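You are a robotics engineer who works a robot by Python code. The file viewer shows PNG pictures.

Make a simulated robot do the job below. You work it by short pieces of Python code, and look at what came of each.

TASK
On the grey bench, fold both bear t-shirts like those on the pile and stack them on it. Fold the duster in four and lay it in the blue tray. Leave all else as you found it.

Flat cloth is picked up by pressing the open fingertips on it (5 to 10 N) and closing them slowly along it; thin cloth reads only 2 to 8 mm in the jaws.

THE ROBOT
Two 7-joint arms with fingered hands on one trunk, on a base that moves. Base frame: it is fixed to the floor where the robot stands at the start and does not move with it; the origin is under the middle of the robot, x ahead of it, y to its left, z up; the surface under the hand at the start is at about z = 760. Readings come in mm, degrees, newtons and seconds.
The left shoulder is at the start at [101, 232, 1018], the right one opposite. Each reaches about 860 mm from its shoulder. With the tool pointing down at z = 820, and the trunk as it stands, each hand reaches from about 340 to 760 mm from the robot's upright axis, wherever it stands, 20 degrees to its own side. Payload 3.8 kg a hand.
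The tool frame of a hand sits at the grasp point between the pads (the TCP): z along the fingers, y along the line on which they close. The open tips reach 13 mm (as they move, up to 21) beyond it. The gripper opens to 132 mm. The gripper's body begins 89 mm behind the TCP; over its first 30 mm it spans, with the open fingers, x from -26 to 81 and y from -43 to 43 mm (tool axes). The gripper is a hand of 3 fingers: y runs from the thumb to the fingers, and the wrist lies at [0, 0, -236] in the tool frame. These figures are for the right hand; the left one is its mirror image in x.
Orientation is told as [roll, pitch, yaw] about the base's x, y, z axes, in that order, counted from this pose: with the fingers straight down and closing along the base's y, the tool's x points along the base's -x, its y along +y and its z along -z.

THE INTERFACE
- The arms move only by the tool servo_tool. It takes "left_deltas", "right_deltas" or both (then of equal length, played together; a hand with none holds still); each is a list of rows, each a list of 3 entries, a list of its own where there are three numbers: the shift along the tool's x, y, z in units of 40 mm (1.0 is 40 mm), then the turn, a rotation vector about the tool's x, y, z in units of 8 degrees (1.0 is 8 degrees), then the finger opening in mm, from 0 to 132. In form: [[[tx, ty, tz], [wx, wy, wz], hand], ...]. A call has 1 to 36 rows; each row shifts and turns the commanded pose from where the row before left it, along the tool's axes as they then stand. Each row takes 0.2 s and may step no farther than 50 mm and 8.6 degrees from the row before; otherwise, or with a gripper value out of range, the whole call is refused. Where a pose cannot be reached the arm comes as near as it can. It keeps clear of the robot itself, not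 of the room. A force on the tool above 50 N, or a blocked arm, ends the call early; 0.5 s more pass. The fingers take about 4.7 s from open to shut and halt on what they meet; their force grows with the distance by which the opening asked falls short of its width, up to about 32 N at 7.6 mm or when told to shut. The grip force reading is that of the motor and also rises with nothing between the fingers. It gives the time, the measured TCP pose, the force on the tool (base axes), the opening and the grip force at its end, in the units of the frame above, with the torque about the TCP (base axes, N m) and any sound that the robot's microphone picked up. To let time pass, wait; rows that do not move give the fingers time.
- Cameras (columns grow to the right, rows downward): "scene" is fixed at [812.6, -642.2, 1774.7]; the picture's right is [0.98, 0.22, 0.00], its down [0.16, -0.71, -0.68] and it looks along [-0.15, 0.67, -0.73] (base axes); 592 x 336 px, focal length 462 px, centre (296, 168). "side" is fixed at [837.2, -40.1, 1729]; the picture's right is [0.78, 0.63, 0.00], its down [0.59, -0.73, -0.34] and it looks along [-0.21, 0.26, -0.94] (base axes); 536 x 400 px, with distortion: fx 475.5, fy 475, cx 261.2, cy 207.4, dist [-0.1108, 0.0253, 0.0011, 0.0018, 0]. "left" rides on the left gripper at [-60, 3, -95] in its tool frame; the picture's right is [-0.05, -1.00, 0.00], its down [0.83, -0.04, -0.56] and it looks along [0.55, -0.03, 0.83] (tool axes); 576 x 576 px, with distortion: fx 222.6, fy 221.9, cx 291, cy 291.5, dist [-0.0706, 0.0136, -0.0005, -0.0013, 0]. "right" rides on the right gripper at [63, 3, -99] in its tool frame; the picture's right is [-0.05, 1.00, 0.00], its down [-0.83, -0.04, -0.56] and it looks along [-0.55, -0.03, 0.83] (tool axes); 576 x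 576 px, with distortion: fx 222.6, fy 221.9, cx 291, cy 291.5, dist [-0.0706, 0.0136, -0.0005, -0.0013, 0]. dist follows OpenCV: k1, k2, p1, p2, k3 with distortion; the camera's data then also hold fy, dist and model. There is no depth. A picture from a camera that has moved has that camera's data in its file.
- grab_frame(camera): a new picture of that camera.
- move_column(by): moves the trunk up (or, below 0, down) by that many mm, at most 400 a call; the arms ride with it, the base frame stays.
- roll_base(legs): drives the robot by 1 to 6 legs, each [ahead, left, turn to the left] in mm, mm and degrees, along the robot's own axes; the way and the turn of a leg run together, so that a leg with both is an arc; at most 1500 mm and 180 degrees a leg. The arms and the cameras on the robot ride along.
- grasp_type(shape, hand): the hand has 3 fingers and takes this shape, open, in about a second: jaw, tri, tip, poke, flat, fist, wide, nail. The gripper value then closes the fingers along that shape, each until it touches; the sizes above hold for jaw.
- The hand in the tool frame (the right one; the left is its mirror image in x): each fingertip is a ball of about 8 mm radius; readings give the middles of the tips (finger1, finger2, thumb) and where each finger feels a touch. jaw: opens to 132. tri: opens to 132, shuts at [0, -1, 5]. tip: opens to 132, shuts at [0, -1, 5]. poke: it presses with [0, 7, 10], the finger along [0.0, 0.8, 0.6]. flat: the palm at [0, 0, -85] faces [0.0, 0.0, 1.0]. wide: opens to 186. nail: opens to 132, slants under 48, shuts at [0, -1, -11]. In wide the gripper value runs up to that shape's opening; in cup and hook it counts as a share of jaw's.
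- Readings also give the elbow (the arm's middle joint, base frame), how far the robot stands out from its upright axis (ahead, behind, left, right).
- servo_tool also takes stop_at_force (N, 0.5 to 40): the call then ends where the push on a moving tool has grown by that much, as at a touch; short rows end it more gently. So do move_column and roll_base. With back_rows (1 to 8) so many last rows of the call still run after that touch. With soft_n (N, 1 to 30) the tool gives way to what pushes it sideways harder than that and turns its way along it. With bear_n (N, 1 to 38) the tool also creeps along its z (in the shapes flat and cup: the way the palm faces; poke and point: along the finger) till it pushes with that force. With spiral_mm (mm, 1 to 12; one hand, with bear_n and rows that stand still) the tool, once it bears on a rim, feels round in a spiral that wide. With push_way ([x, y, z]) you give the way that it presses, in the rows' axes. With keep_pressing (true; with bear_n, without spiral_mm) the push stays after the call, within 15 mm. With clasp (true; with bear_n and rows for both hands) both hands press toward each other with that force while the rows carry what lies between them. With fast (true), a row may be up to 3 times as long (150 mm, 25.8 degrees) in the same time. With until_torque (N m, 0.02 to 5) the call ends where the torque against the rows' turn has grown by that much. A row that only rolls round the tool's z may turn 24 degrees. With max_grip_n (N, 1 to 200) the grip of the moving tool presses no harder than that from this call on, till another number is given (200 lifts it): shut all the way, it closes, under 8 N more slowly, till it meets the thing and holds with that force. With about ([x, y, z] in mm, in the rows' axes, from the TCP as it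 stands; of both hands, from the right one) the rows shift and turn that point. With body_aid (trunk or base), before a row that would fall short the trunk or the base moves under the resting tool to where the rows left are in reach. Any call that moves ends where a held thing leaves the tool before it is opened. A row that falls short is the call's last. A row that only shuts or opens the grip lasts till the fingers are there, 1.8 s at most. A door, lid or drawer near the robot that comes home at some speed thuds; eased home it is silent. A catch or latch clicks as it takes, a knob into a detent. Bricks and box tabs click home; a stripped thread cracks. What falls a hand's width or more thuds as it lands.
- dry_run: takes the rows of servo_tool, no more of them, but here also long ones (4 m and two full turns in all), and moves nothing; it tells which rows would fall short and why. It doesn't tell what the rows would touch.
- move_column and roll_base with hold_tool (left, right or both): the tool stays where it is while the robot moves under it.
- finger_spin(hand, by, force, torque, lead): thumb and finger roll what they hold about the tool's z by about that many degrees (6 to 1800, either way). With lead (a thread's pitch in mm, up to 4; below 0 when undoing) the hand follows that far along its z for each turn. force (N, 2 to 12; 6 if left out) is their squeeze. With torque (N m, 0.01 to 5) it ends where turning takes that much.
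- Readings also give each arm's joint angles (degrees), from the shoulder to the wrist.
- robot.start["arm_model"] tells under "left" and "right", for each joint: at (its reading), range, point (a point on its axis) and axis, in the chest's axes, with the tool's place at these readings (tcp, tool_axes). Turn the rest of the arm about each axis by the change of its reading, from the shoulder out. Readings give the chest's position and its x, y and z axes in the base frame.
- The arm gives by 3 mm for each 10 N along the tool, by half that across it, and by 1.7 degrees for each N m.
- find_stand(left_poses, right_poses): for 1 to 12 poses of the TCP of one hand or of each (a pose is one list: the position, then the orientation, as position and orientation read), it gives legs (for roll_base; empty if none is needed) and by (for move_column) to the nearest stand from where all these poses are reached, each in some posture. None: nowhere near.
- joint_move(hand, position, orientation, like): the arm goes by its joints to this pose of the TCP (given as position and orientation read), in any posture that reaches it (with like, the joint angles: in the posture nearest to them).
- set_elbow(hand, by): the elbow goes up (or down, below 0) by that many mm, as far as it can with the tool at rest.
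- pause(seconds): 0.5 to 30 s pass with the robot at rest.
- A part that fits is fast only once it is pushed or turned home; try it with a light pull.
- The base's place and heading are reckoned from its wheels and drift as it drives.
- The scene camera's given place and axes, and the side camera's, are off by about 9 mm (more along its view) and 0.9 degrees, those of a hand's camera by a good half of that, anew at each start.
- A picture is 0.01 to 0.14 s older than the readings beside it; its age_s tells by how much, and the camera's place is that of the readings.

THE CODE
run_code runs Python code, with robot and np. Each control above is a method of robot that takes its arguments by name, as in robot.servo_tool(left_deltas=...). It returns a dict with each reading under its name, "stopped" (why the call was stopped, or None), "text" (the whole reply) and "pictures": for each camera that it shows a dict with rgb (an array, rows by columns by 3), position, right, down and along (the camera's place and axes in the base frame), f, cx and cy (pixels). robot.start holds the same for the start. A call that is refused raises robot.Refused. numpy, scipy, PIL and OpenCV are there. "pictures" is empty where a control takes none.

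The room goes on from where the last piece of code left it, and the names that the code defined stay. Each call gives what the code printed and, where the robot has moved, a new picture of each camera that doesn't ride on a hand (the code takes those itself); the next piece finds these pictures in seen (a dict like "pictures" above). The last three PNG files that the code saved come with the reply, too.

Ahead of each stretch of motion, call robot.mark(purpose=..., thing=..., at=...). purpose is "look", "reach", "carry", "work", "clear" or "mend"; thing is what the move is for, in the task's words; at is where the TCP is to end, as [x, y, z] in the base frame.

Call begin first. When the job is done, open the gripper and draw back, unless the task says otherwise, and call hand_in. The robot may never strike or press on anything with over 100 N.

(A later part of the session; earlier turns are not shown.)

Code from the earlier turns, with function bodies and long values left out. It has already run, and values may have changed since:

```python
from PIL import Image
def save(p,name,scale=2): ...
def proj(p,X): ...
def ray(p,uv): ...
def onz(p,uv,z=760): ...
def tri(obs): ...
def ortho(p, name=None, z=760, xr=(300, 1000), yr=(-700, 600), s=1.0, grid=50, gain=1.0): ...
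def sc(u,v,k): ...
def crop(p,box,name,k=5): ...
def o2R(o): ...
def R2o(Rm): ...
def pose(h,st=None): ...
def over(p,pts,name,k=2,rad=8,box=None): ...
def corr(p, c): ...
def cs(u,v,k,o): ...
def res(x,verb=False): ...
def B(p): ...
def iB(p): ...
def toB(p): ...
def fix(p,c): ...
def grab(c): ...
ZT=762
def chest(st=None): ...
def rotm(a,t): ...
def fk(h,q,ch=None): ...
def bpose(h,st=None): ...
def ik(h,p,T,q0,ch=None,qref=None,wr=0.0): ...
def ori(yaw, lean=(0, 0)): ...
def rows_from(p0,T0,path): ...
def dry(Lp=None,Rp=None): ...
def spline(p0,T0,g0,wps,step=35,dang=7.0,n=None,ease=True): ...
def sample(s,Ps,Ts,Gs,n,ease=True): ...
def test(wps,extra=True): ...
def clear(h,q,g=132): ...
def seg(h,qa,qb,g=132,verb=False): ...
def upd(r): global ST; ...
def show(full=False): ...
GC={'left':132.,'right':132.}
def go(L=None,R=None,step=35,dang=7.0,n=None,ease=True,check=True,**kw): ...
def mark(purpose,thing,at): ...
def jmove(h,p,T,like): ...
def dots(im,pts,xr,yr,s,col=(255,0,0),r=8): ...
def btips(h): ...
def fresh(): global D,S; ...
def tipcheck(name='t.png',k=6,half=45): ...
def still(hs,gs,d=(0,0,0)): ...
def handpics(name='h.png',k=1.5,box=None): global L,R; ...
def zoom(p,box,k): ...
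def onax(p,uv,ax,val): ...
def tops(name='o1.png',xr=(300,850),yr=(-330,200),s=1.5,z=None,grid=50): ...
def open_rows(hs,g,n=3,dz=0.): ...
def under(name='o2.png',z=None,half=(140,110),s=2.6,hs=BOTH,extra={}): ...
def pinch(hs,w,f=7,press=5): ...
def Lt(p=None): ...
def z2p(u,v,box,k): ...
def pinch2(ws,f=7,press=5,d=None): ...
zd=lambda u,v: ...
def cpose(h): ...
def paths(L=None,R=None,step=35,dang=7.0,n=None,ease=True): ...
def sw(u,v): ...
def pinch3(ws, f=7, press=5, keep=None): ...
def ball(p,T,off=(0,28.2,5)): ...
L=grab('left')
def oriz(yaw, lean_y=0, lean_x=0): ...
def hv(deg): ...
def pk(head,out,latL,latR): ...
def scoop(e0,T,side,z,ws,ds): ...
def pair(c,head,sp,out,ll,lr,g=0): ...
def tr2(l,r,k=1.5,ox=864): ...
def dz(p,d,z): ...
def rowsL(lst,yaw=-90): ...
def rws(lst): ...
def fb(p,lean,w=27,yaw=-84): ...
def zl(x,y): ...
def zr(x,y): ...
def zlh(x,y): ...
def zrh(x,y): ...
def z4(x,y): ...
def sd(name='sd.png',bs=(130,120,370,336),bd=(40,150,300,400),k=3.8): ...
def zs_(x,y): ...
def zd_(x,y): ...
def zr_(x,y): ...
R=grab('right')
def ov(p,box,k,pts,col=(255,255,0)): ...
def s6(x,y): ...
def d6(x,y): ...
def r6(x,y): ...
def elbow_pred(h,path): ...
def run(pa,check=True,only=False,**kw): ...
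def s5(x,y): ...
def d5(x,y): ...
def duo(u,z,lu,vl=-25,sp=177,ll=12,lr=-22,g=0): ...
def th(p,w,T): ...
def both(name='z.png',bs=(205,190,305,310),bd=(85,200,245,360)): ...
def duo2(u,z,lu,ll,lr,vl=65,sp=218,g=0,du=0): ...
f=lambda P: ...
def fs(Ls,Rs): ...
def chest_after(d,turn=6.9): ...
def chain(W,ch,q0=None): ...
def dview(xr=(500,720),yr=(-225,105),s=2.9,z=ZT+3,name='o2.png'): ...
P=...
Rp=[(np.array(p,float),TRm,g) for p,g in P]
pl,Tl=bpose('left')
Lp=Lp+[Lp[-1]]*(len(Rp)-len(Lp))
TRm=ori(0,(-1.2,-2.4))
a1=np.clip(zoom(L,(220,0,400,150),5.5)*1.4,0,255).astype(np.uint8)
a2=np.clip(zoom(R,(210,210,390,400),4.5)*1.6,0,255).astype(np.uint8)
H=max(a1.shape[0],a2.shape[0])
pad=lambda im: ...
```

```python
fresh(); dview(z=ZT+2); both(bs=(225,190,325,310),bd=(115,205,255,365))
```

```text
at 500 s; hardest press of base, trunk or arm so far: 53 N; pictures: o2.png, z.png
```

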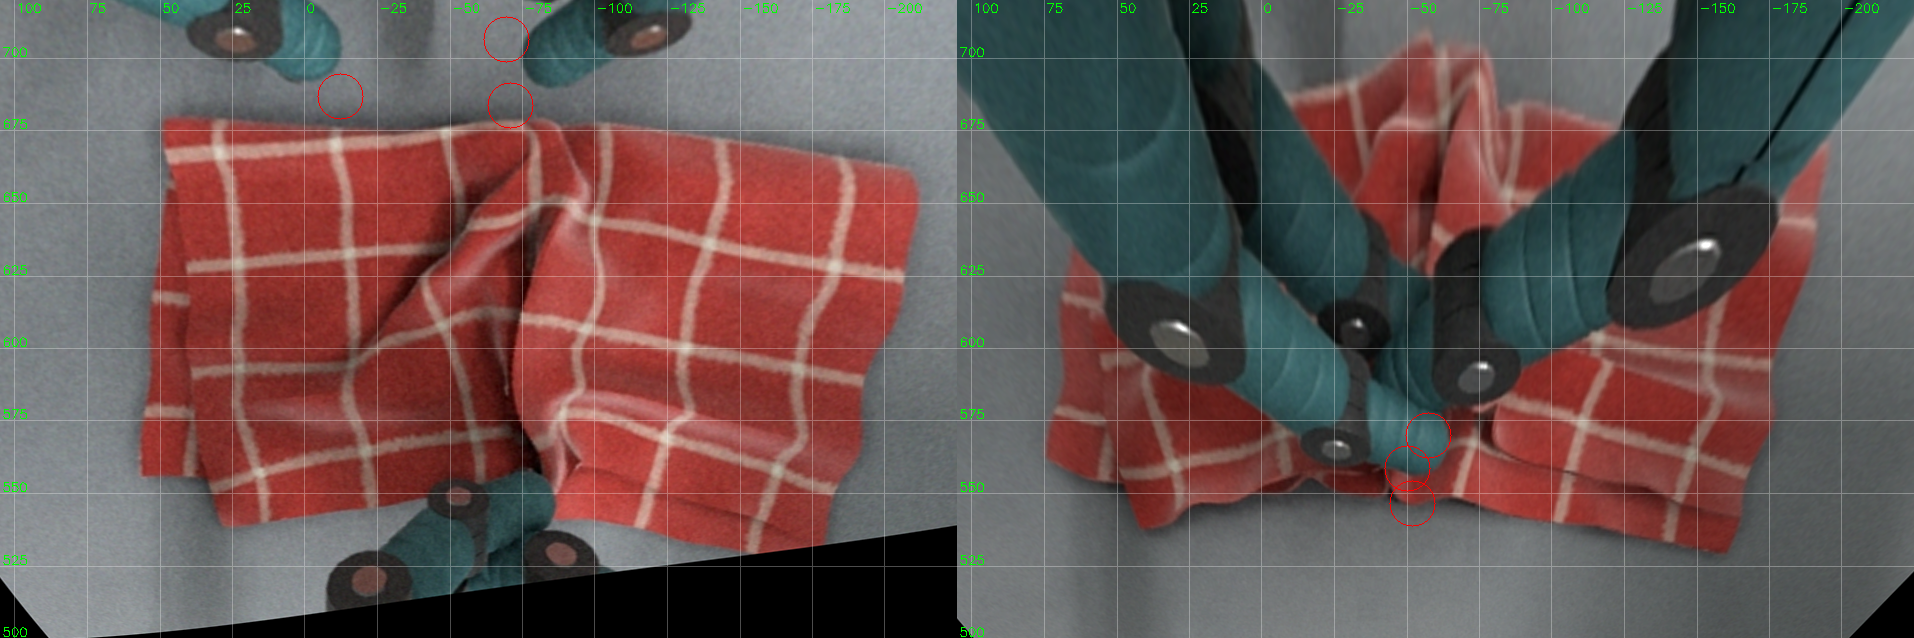

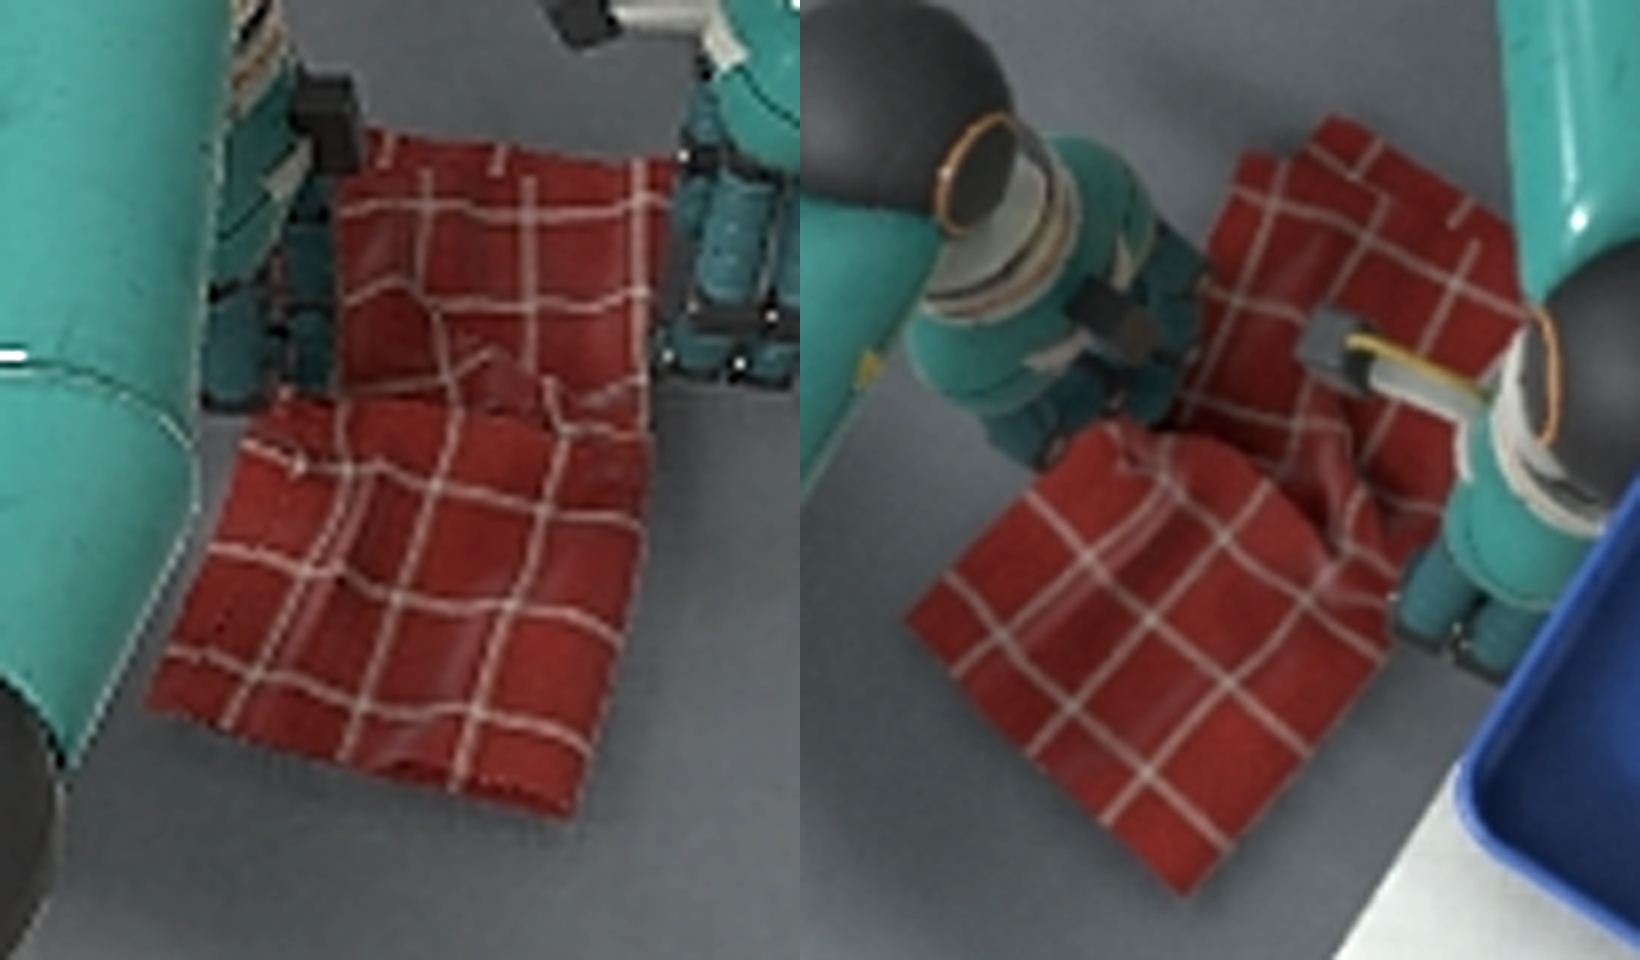

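```python
TLc=ori(-180,(1,1.2))
Lp=[([680,-66,815],ori(-177,(7,4)),43),([663,-78,795],TLc,44),([661,-79,778],TLc,44)]
Rp=[([545,-53,808],ori(0,(-11,-1)),18),([528,-55,815],ori(0,(-16,0)),38),([520,-56,815],ori(0,(-19,0)),52)]
mark('mend','duster',Lp[-1][0])
go(L=Lp,R=Rp,n=9,only=True)
r=go(L=Lp,R=Rp,n=9)
show(); print(btips('left').round(1)); handpics('h.png',1.5); dview(z=ZT+2)
```

```text
dry ok 9 rows
left [661.3 -79.3 778.3] yaw -179.7 lean [1.3 1.4] open 42.7 gf 0.0 F [-0.3  0.2  0.5] q [124.  28. -82.  74.  97. -84. -18.] el [ 548.  201. 1036.]
right [520.2 -55.5 815.6] yaw 0.1 lean [-19.    0.1] open 51.8 gf 0.0 F [ 1.4 -0.9  0. ] q [122.  50. -76. 136.  79. -93.  22.] el [ 529. -341. 1058.]
stopped None t 502.3 chest [176.8, 13.5, 1010.7]
[[ 649.6 -109.3  772.9]
 [ 673.6 -109.7  772.6]
 [ 661.8  -48.1  774.3]]
at 502 s; hardest press of base, trunk or arm so far: 53 N; pictures: scene, side, h.png, o2.png
```

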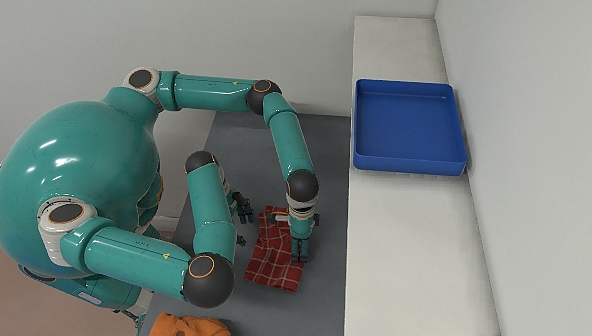

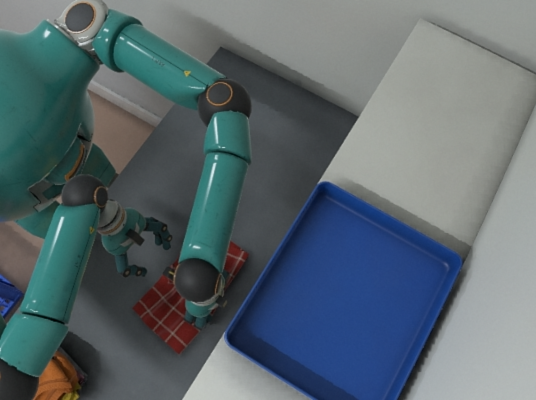

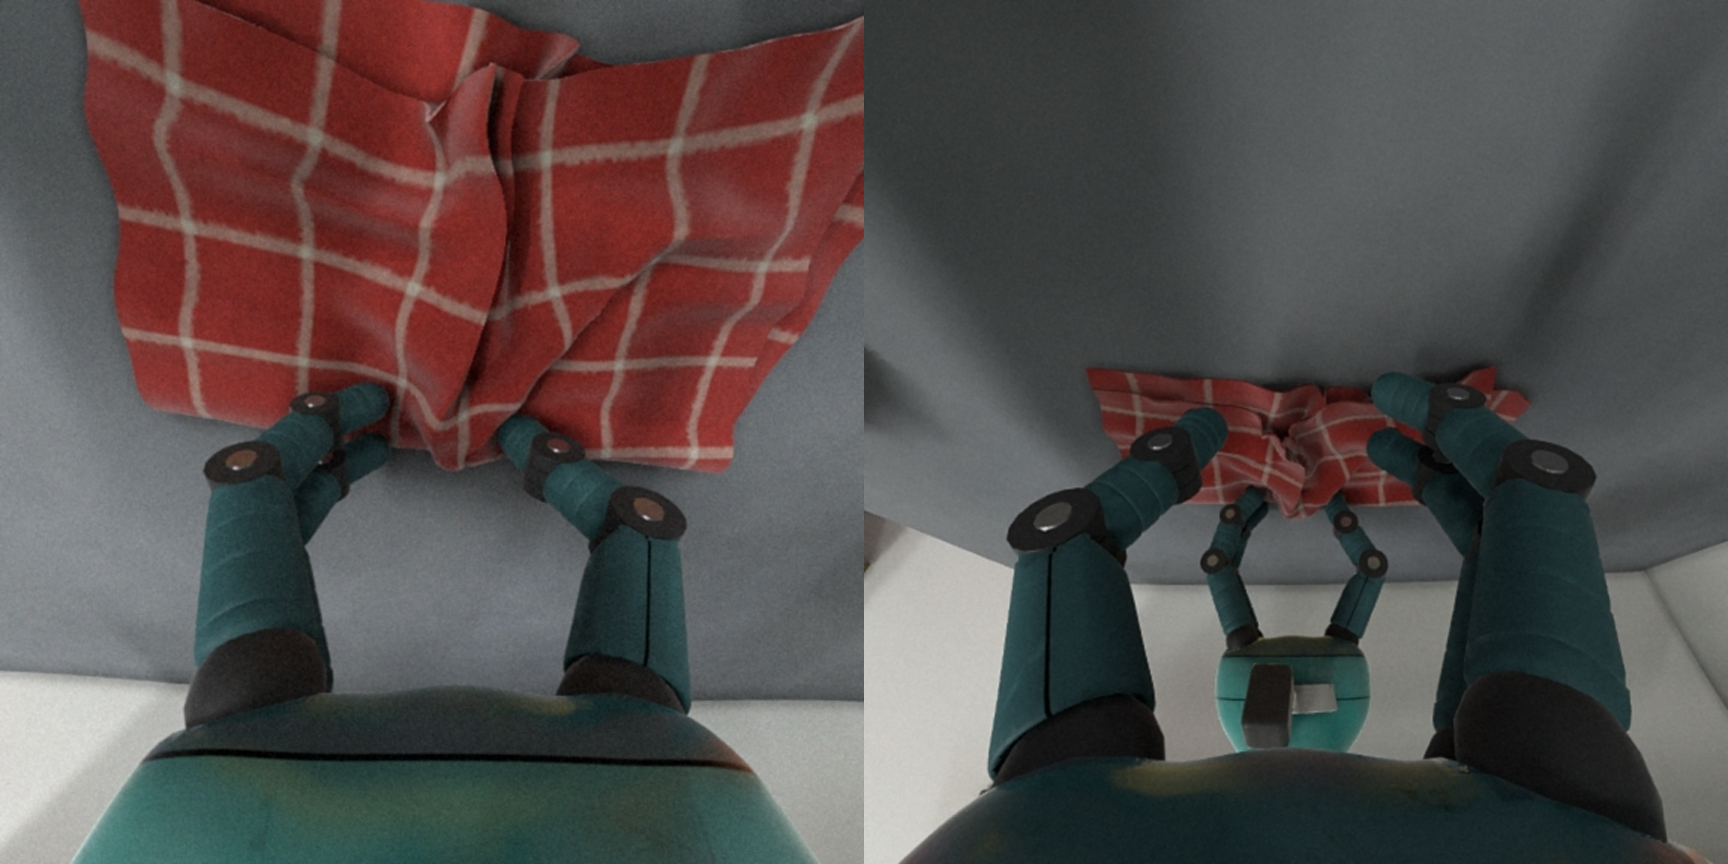

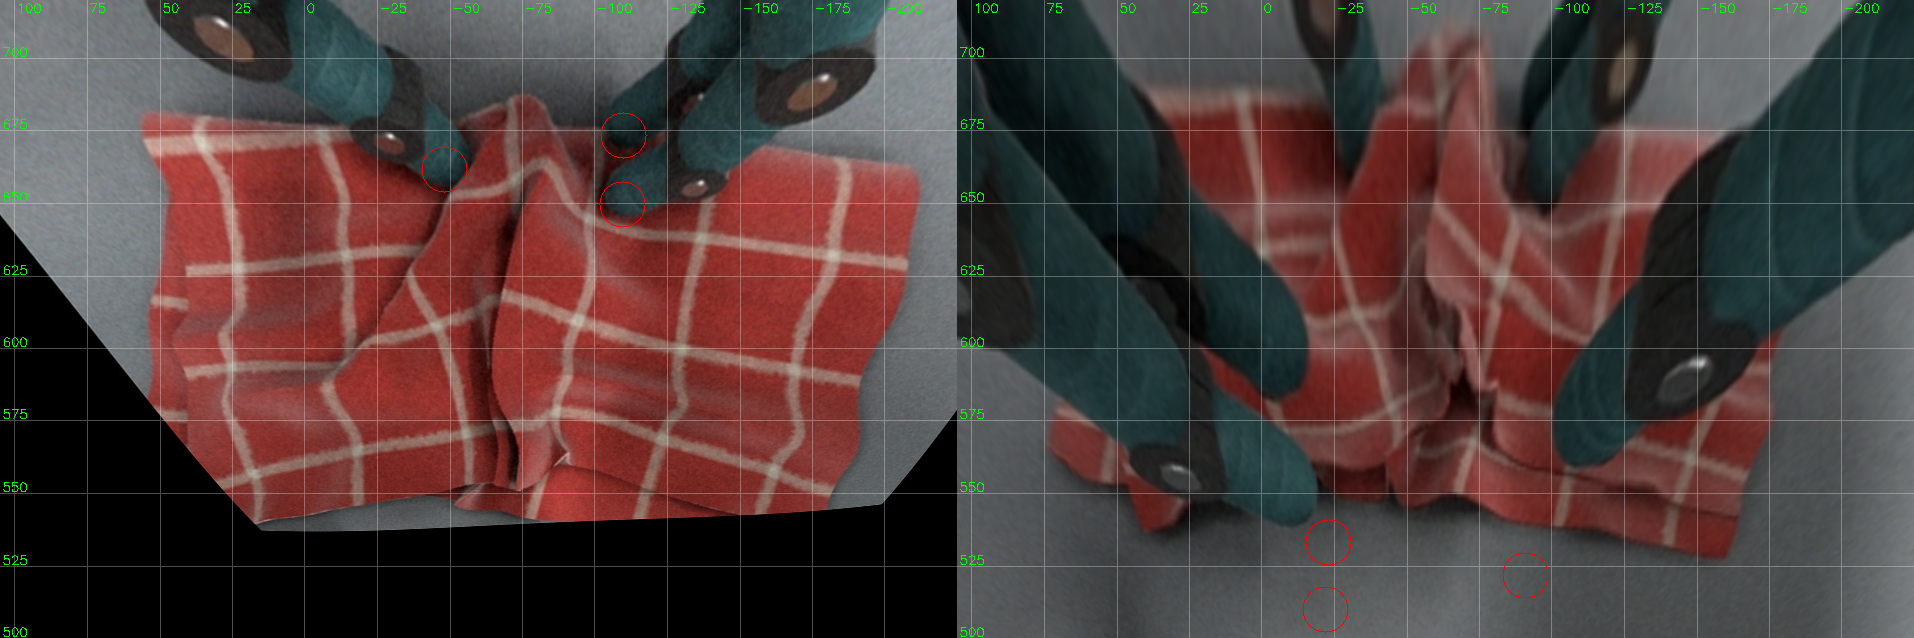

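```python
mark('reach','duster',[661,-78,775])
r=pinch3({'left':44},f=4,press=2)
show(); print(btips('left').round(1)); handpics('h.png',1.5)
```

```text
left [661.1 -79.8 775.9] yaw -179.7 lean [1.3 1.6] open 8.6 gf 32.0 F [-0.1 -1.4  4.7] q [124.  28. -82.  74.  97. -84. -18.] el [ 548.  201. 1034.]
right [520.  -55.5 815.5] yaw 0.1 lean [-18.9   0.1] open 51.8 gf 0.1 F [ 1.4 -1.   0. ] q [122.  50. -76. 136.  79. -93.  22.] el [ 529. -341. 1058.]
stopped None t 508.0 chest [176.5, 13.4, 1010.8]
[[648.7 -88.1 773.3]
 [673.5 -88.2 772.7]
 [660.9 -72.  773.7]]
at 508 s; hardest press of base, trunk or arm so far: 53 N; pictures: scene, side, h.png
```

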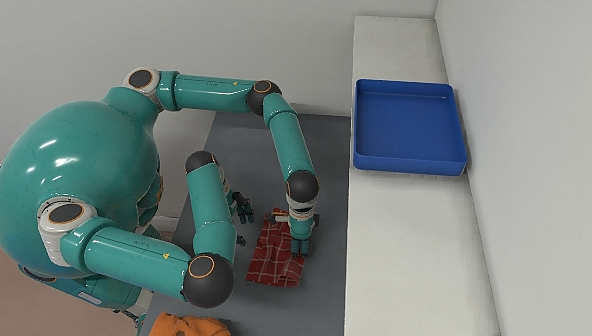

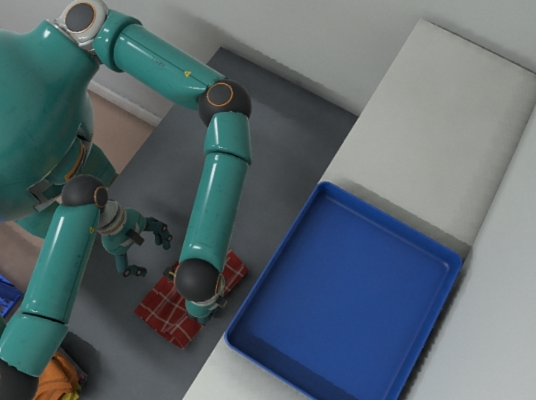

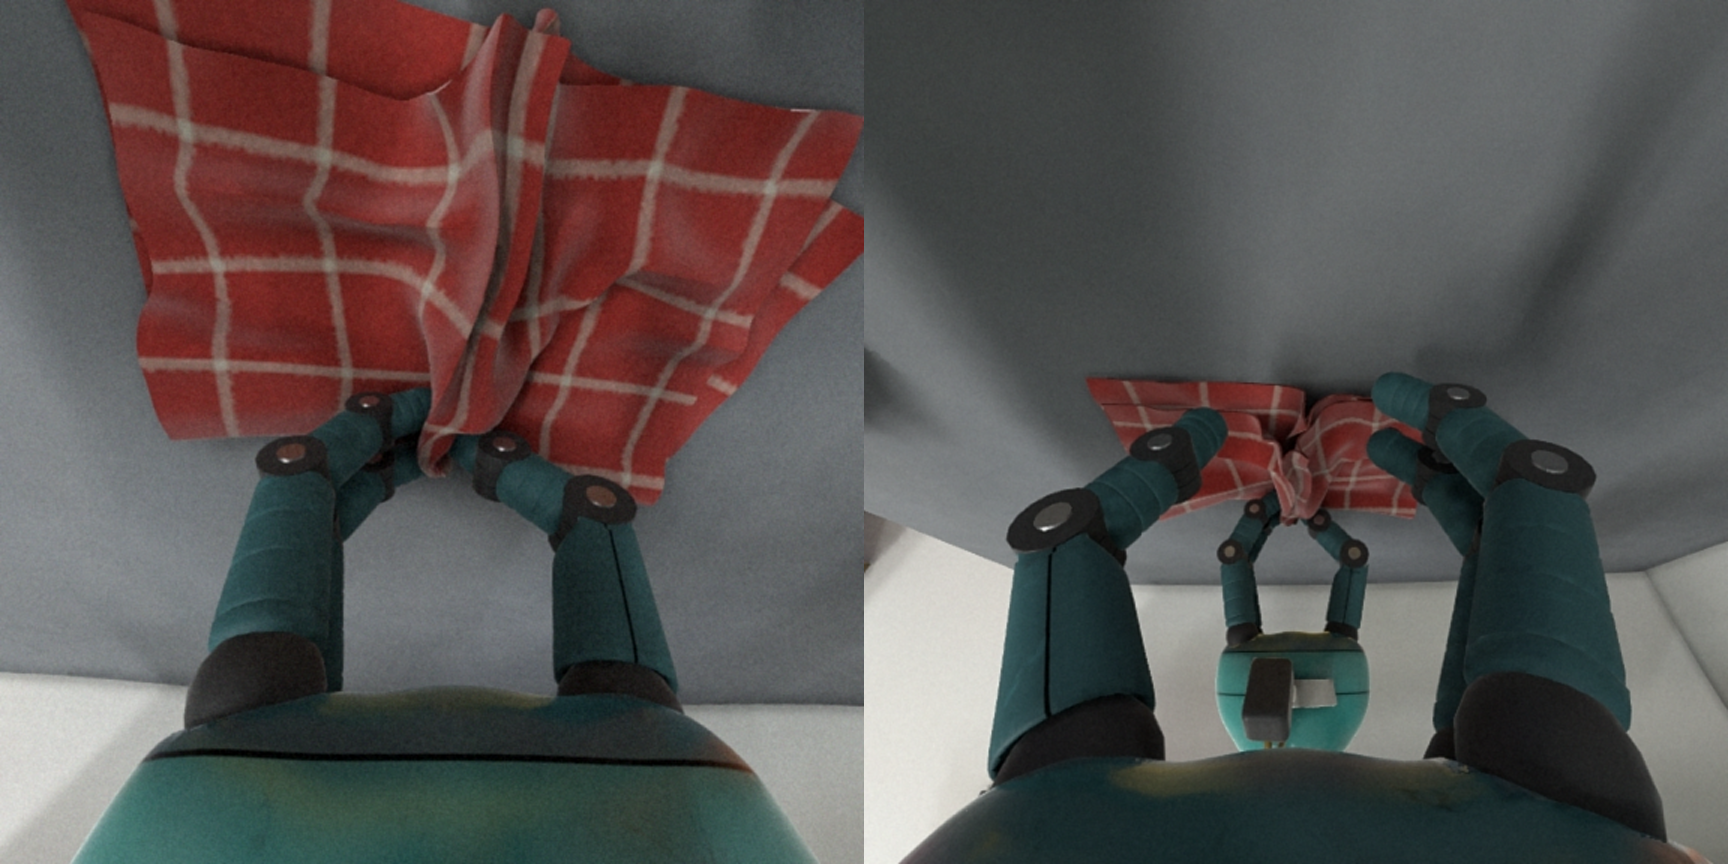

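```python
Lp=[([661,-79,790],ori(-180,(3,1)),0),([660,-76,818],ori(-180,(8,1)),0)]
mark('work','duster',Lp[-1][0])
r=go(L=Lp,n=6)
show(); handpics('h.png',1.5); dview(z=ZT+2)
a1=np.clip(zoom(L,(220,0,460,240),3.6)*1.4,0,255).astype(np.uint8); a2=np.clip(zoom(R,(200,220,380,370),5.6)*1.7,0,255).astype(np.uint8)
H=max(a1.shape[0],a2.shape[0]); pad=lambda im:np.pad(im,((0,H-im.shape[0]),(0,0),(0,0)))
Image.fromarray(np.hstack([pad(a1),pad(a2)])).save('z.png')
```

```text
left [659.9 -76.1 817.9] yaw 179.8 lean [7.9 0.5] open 8.4 gf 31.6 F [-0.1  0.2  0.2] q [127.  26. -78.  65. 103. -93. -24.] el [ 546.  187. 1048.]
right [520.2 -55.4 815.5] yaw 0.1 lean [-18.9   0.1] open 51.8 gf 0.2 F [ 1.4 -0.8  0. ] q [122.  50. -76. 136.  79. -93.  22.] el [ 529. -341. 1058.]
stopped None t 509.7 chest [176.8, 13.5, 1010.7]
at 510 s; hardest press of base, trunk or arm so far: 53 N; pictures: scene, side, h.png, o2.png, z.png
```

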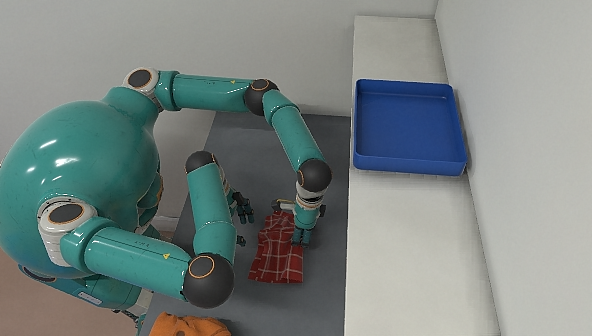

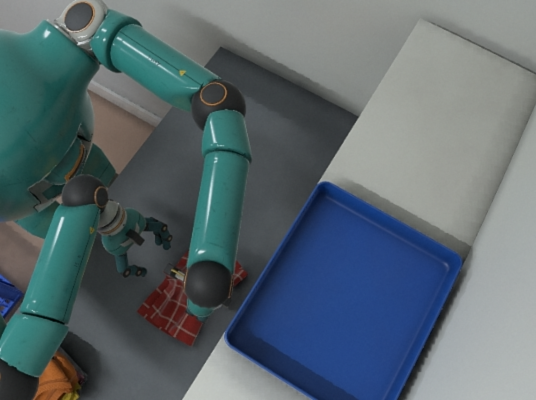

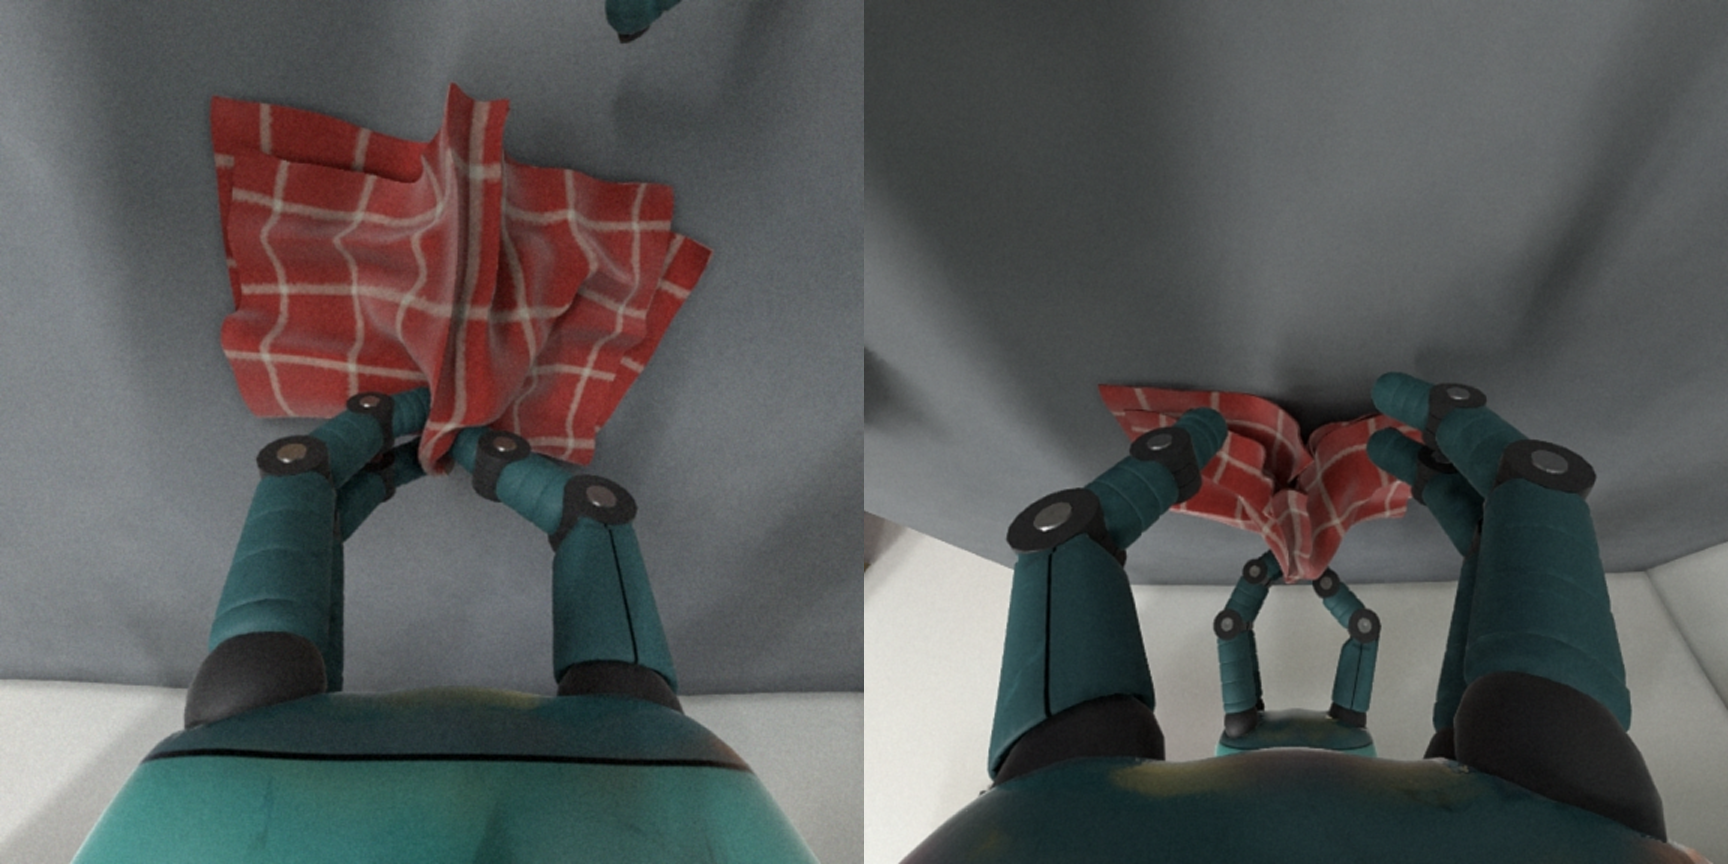

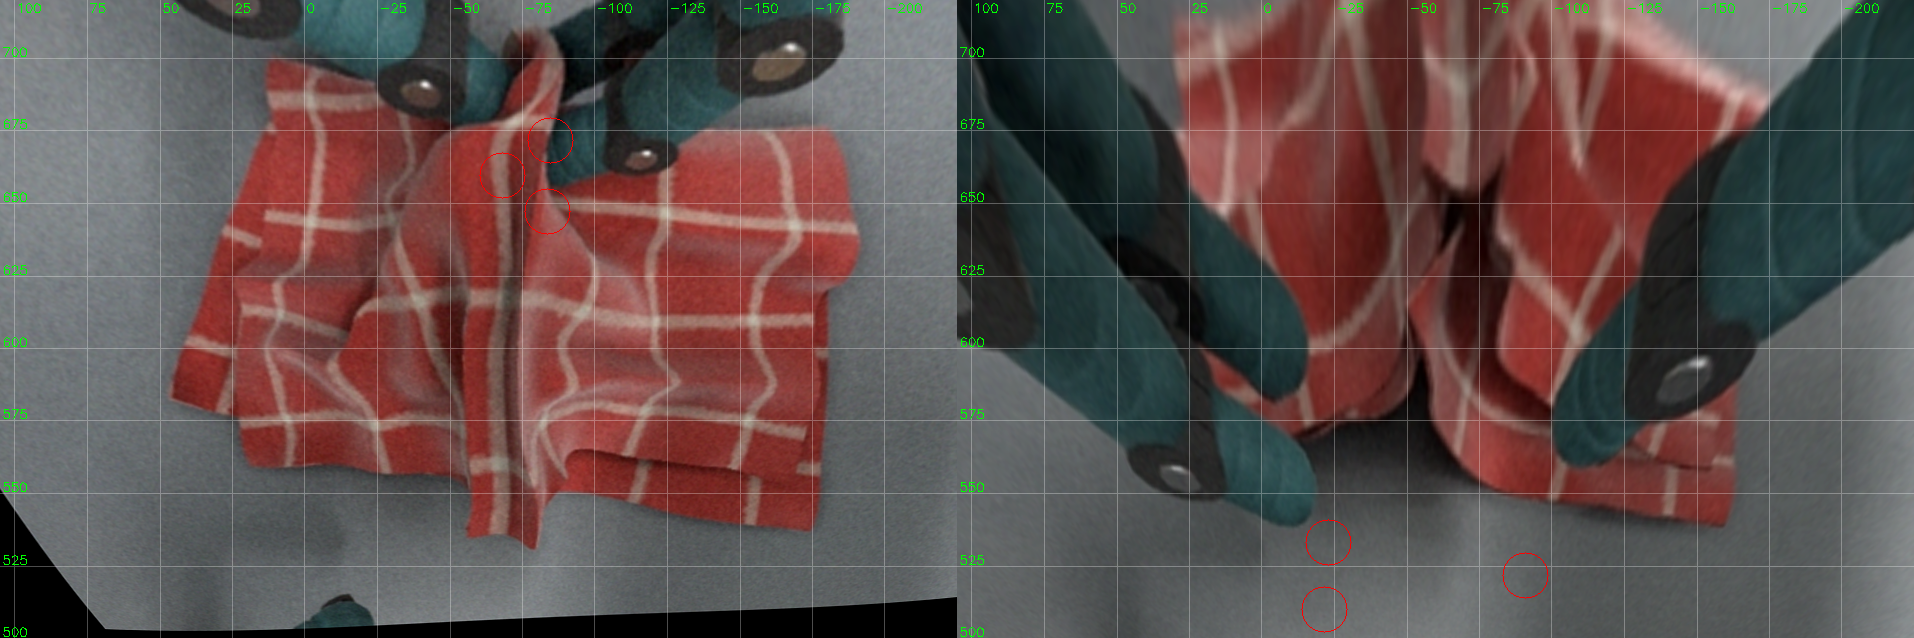

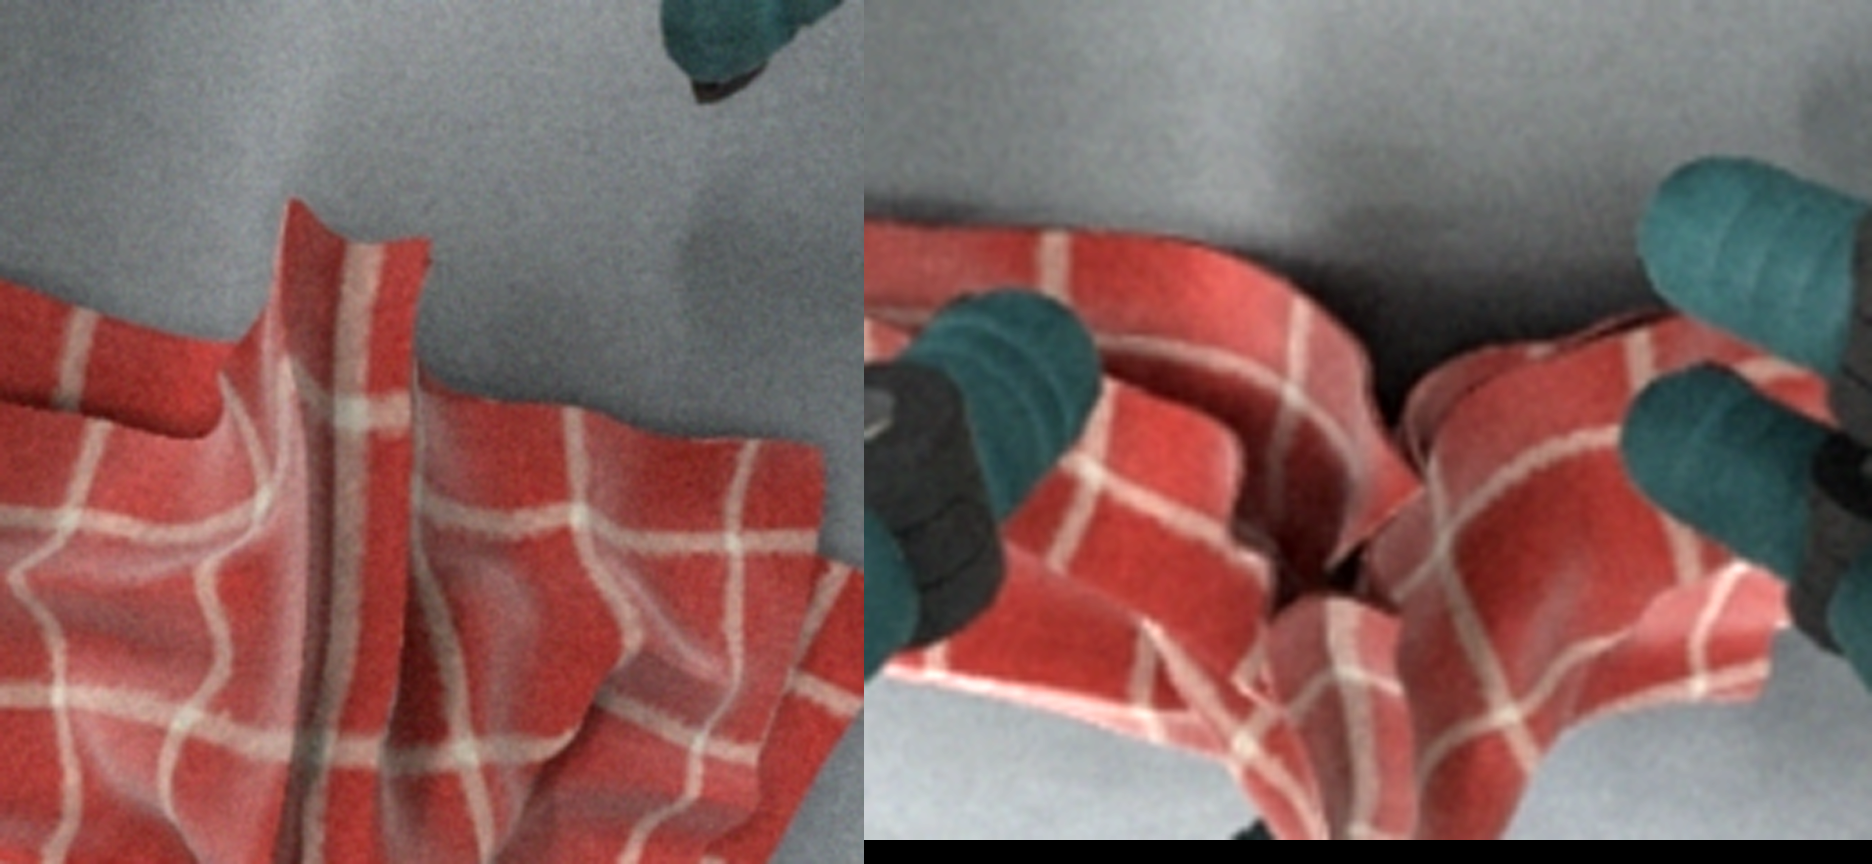

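```python
Lq=dict(L); Lq['position']=L['position']+np.array([3,13,0.])
print('E3',tri([(Lq,np.array([321.4,67.5])),(R,np.array([285,326.6]))]))
print('cross',tri([(Lq,np.array([220+352/3.6,410/3.6])),(R,np.array([200+(1340-864)/5.6,220+675/5.6]))]))
for px in ([299.3,307.5],[200+(1335-864)/5.6,220+562/5.6],[200+(1365-864)/5.6,220+350/5.6]):
    d=ray(R,np.array(px)); print([ (R['position']+d*(u-R['position'][0])/d[0]).round(0) for u in (550,560,570)])
```

```text
E3 (array([559.86626643, -59.33418361, 816.49207772]), [array([-2.7, -0.4]), array([1.7, 0.1])])
cross (array([576.85832115, -60.08959655, 818.7719246 ]), [array([-3.4, -0.5]), array([2. , 0.1])])
[array([550., -50., 808.]), array([560., -50., 801.]), array([570., -50., 795.])]
[array([550., -60., 817.]), array([560., -61., 811.]), array([570., -62., 806.])]
[array([550., -57., 786.]), array([560., -57., 778.]), array([570., -58., 769.])]
at 510 s; hardest press of base, trunk or arm so far: 53 N; pictures: none, as the robot has not moved
```

```python
TRc=ori(0,(-18,0)); TLc=ori(-180,(11,0.5))
Rp=[([548,-56,808],TRc,52),([570,-56,799],TRc,52),([577,-56,795],TRc,50)]
Lp=[([660,-76,818],ori(-180,(9.5,0.5)),0),([660,-76,818],TLc,0),([660,-76,818],TLc,0)]
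mark('reach','duster',Rp[-1][0])
go(L=Lp,R=Rp,n=6,only=True)
r=go(L=Lp,R=Rp,n=6)
show(); print(btips('right').round(1)); handpics('h.png',1.5)
```

```text
dry ok 6 rows
left [660.5 -76.  818.4] yaw 179.9 lean [10.7  0.8] open 8.4 gf 32.2 F [0.  0.3 0.4] q [126.  25. -78.  61. 105. -95. -26.] el [ 545.  180. 1044.]
right [577.2 -57.  794.5] yaw -0.1 lean [-18.1  -0.1] open 50.5 gf 0.1 F [ 1.2 -1.  -0.1] q [119.  52. -78. 126.  75. -89.  11.] el [ 526. -355. 1041.]
stopped None t 511.2 chest [176.8, 13.5, 1010.7]
[[567.5 -23.6 786.1]
 [590.3 -24.6 793.4]
 [578.4 -91.5 790.2]]
at 511 s; hardest press of base, trunk or arm so far: 53 N; pictures: scene, side, h.png
```

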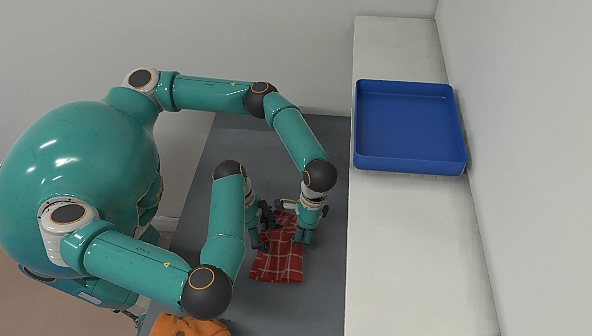

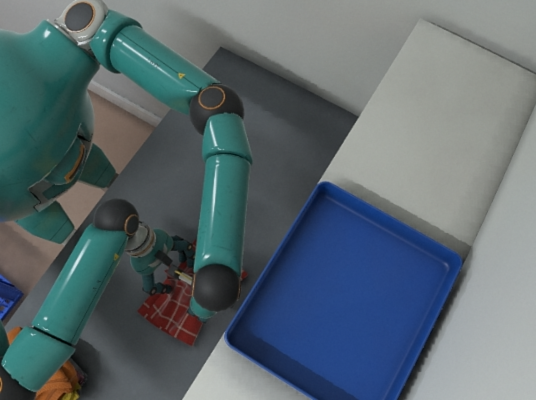

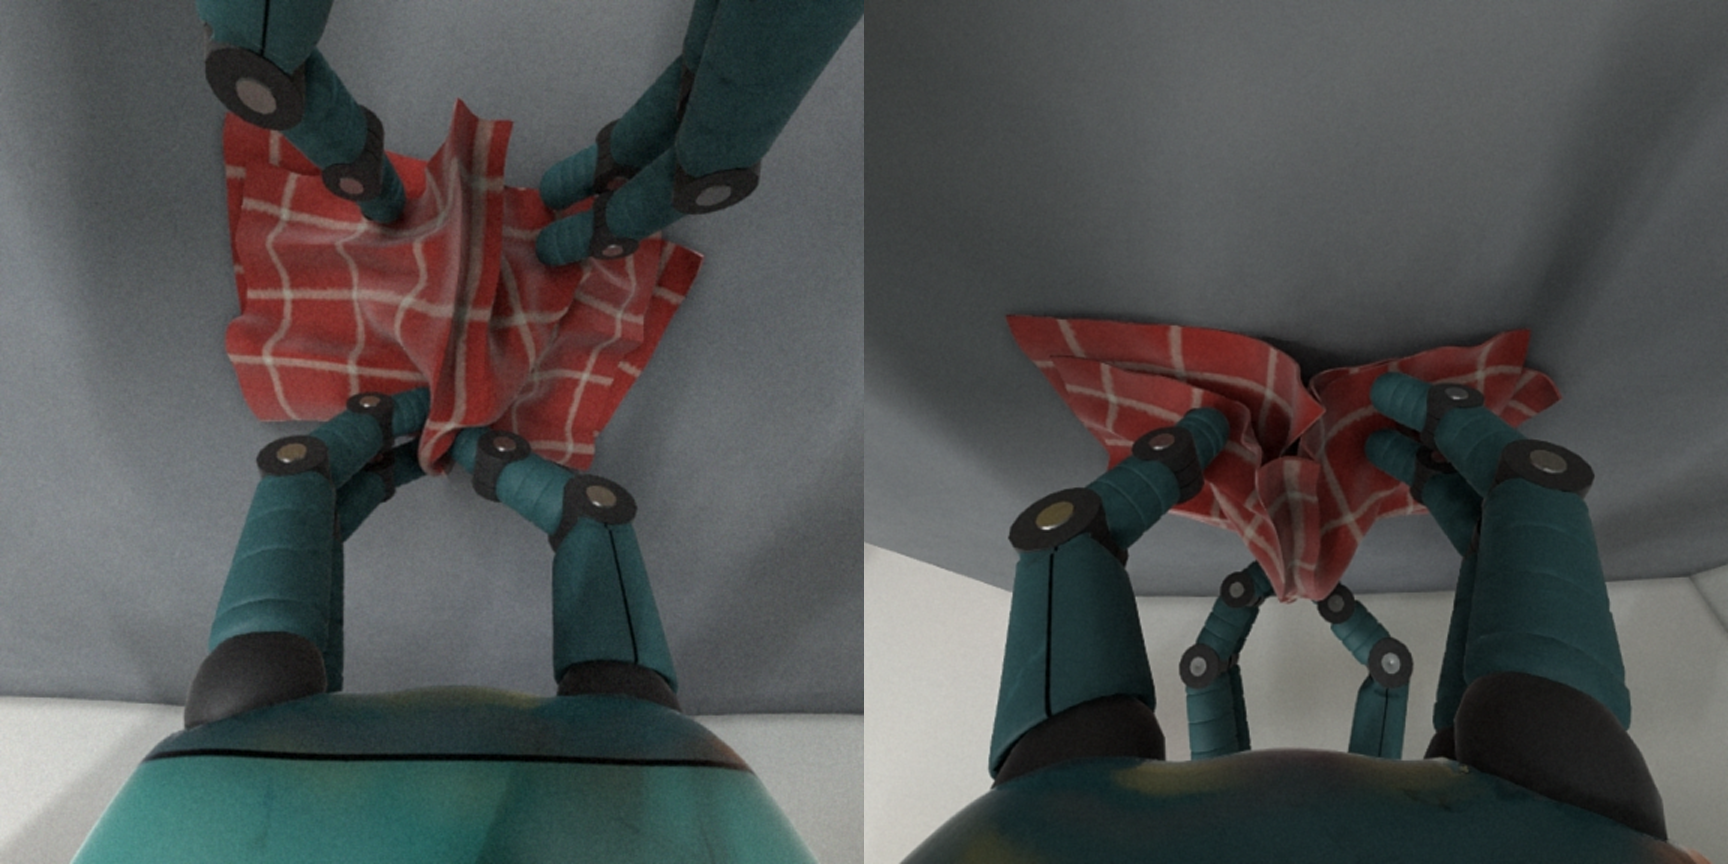

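```python
def cross2(a,b,p,px):
    a=np.array(a,float);d1=np.array(b,float)-a;d1/=np.linalg.norm(d1);d2=ray(p,np.array(px));A=np.zeros((3,3));bb=np.zeros(3)
    for o,d in ((a,d1),(p['position'],d2)):
        M=np.eye(3)-np.outer(d,d);A+=M;bb+=M@o
    return np.linalg.solve(A,bb).round(1)
print(cross2([550,-50,808],[570,-50,795],R,[305.3,273.3]),cross2([550,-60,817],[570,-62,806],R,[282,301]))
Image.fromarray(np.clip(zoom(R,(200,210,380,370),6)*1.7,0,255).astype(np.uint8)).save('z.png')
```

```text
[552.6 -49.7 806.4] [576.7 -61.8 802.5]
at 511 s; hardest press of base, trunk or arm so far: 53 N; pictures: z.png
```

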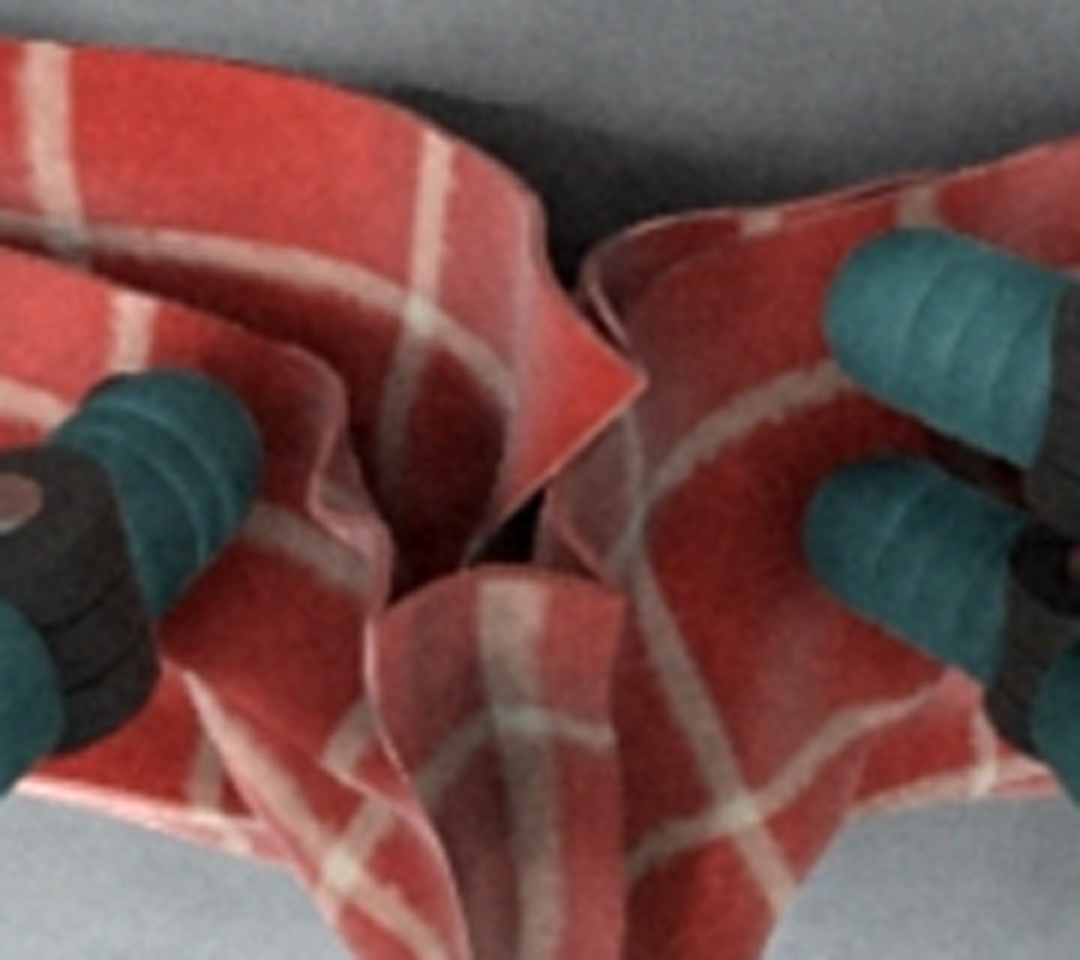

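```python
mark('reach','duster',[577,-56,794])
rows=[[[0,0,0],[0,0,0],float(w)] for w in (44,38,32,26,20,14,0,0)]
r=upd(robot.servo_tool(right_deltas=rows)); GC['right']=0
show(); print(btips('right').round(1)); handpics('h.png',1.5)
```

```text
left [660.3 -76.1 818.5] yaw 179.9 lean [10.7  0.8] open 8.4 gf 32.1 F [-0.4  0.2  0.2] q [126.  25. -78.  61. 105. -95. -26.] el [ 545.  180. 1044.]
right [577.  -56.9 794.7] yaw -0.1 lean [-18.1  -0.1] open 11.5 gf 31.5 F [ 1.3 -1.2  0. ] q [119.  52. -78. 126.  75. -89.  11.] el [ 526. -355. 1041.]
stopped None t 514.8 chest [176.8, 13.5, 1010.7]
[[567.  -49.3 788.8]
 [589.4 -48.  795.4]
 [577.  -63.2 794.1]]
at 515 s; hardest press of base, trunk or arm so far: 53 N; pictures: scene, side, h.png
```

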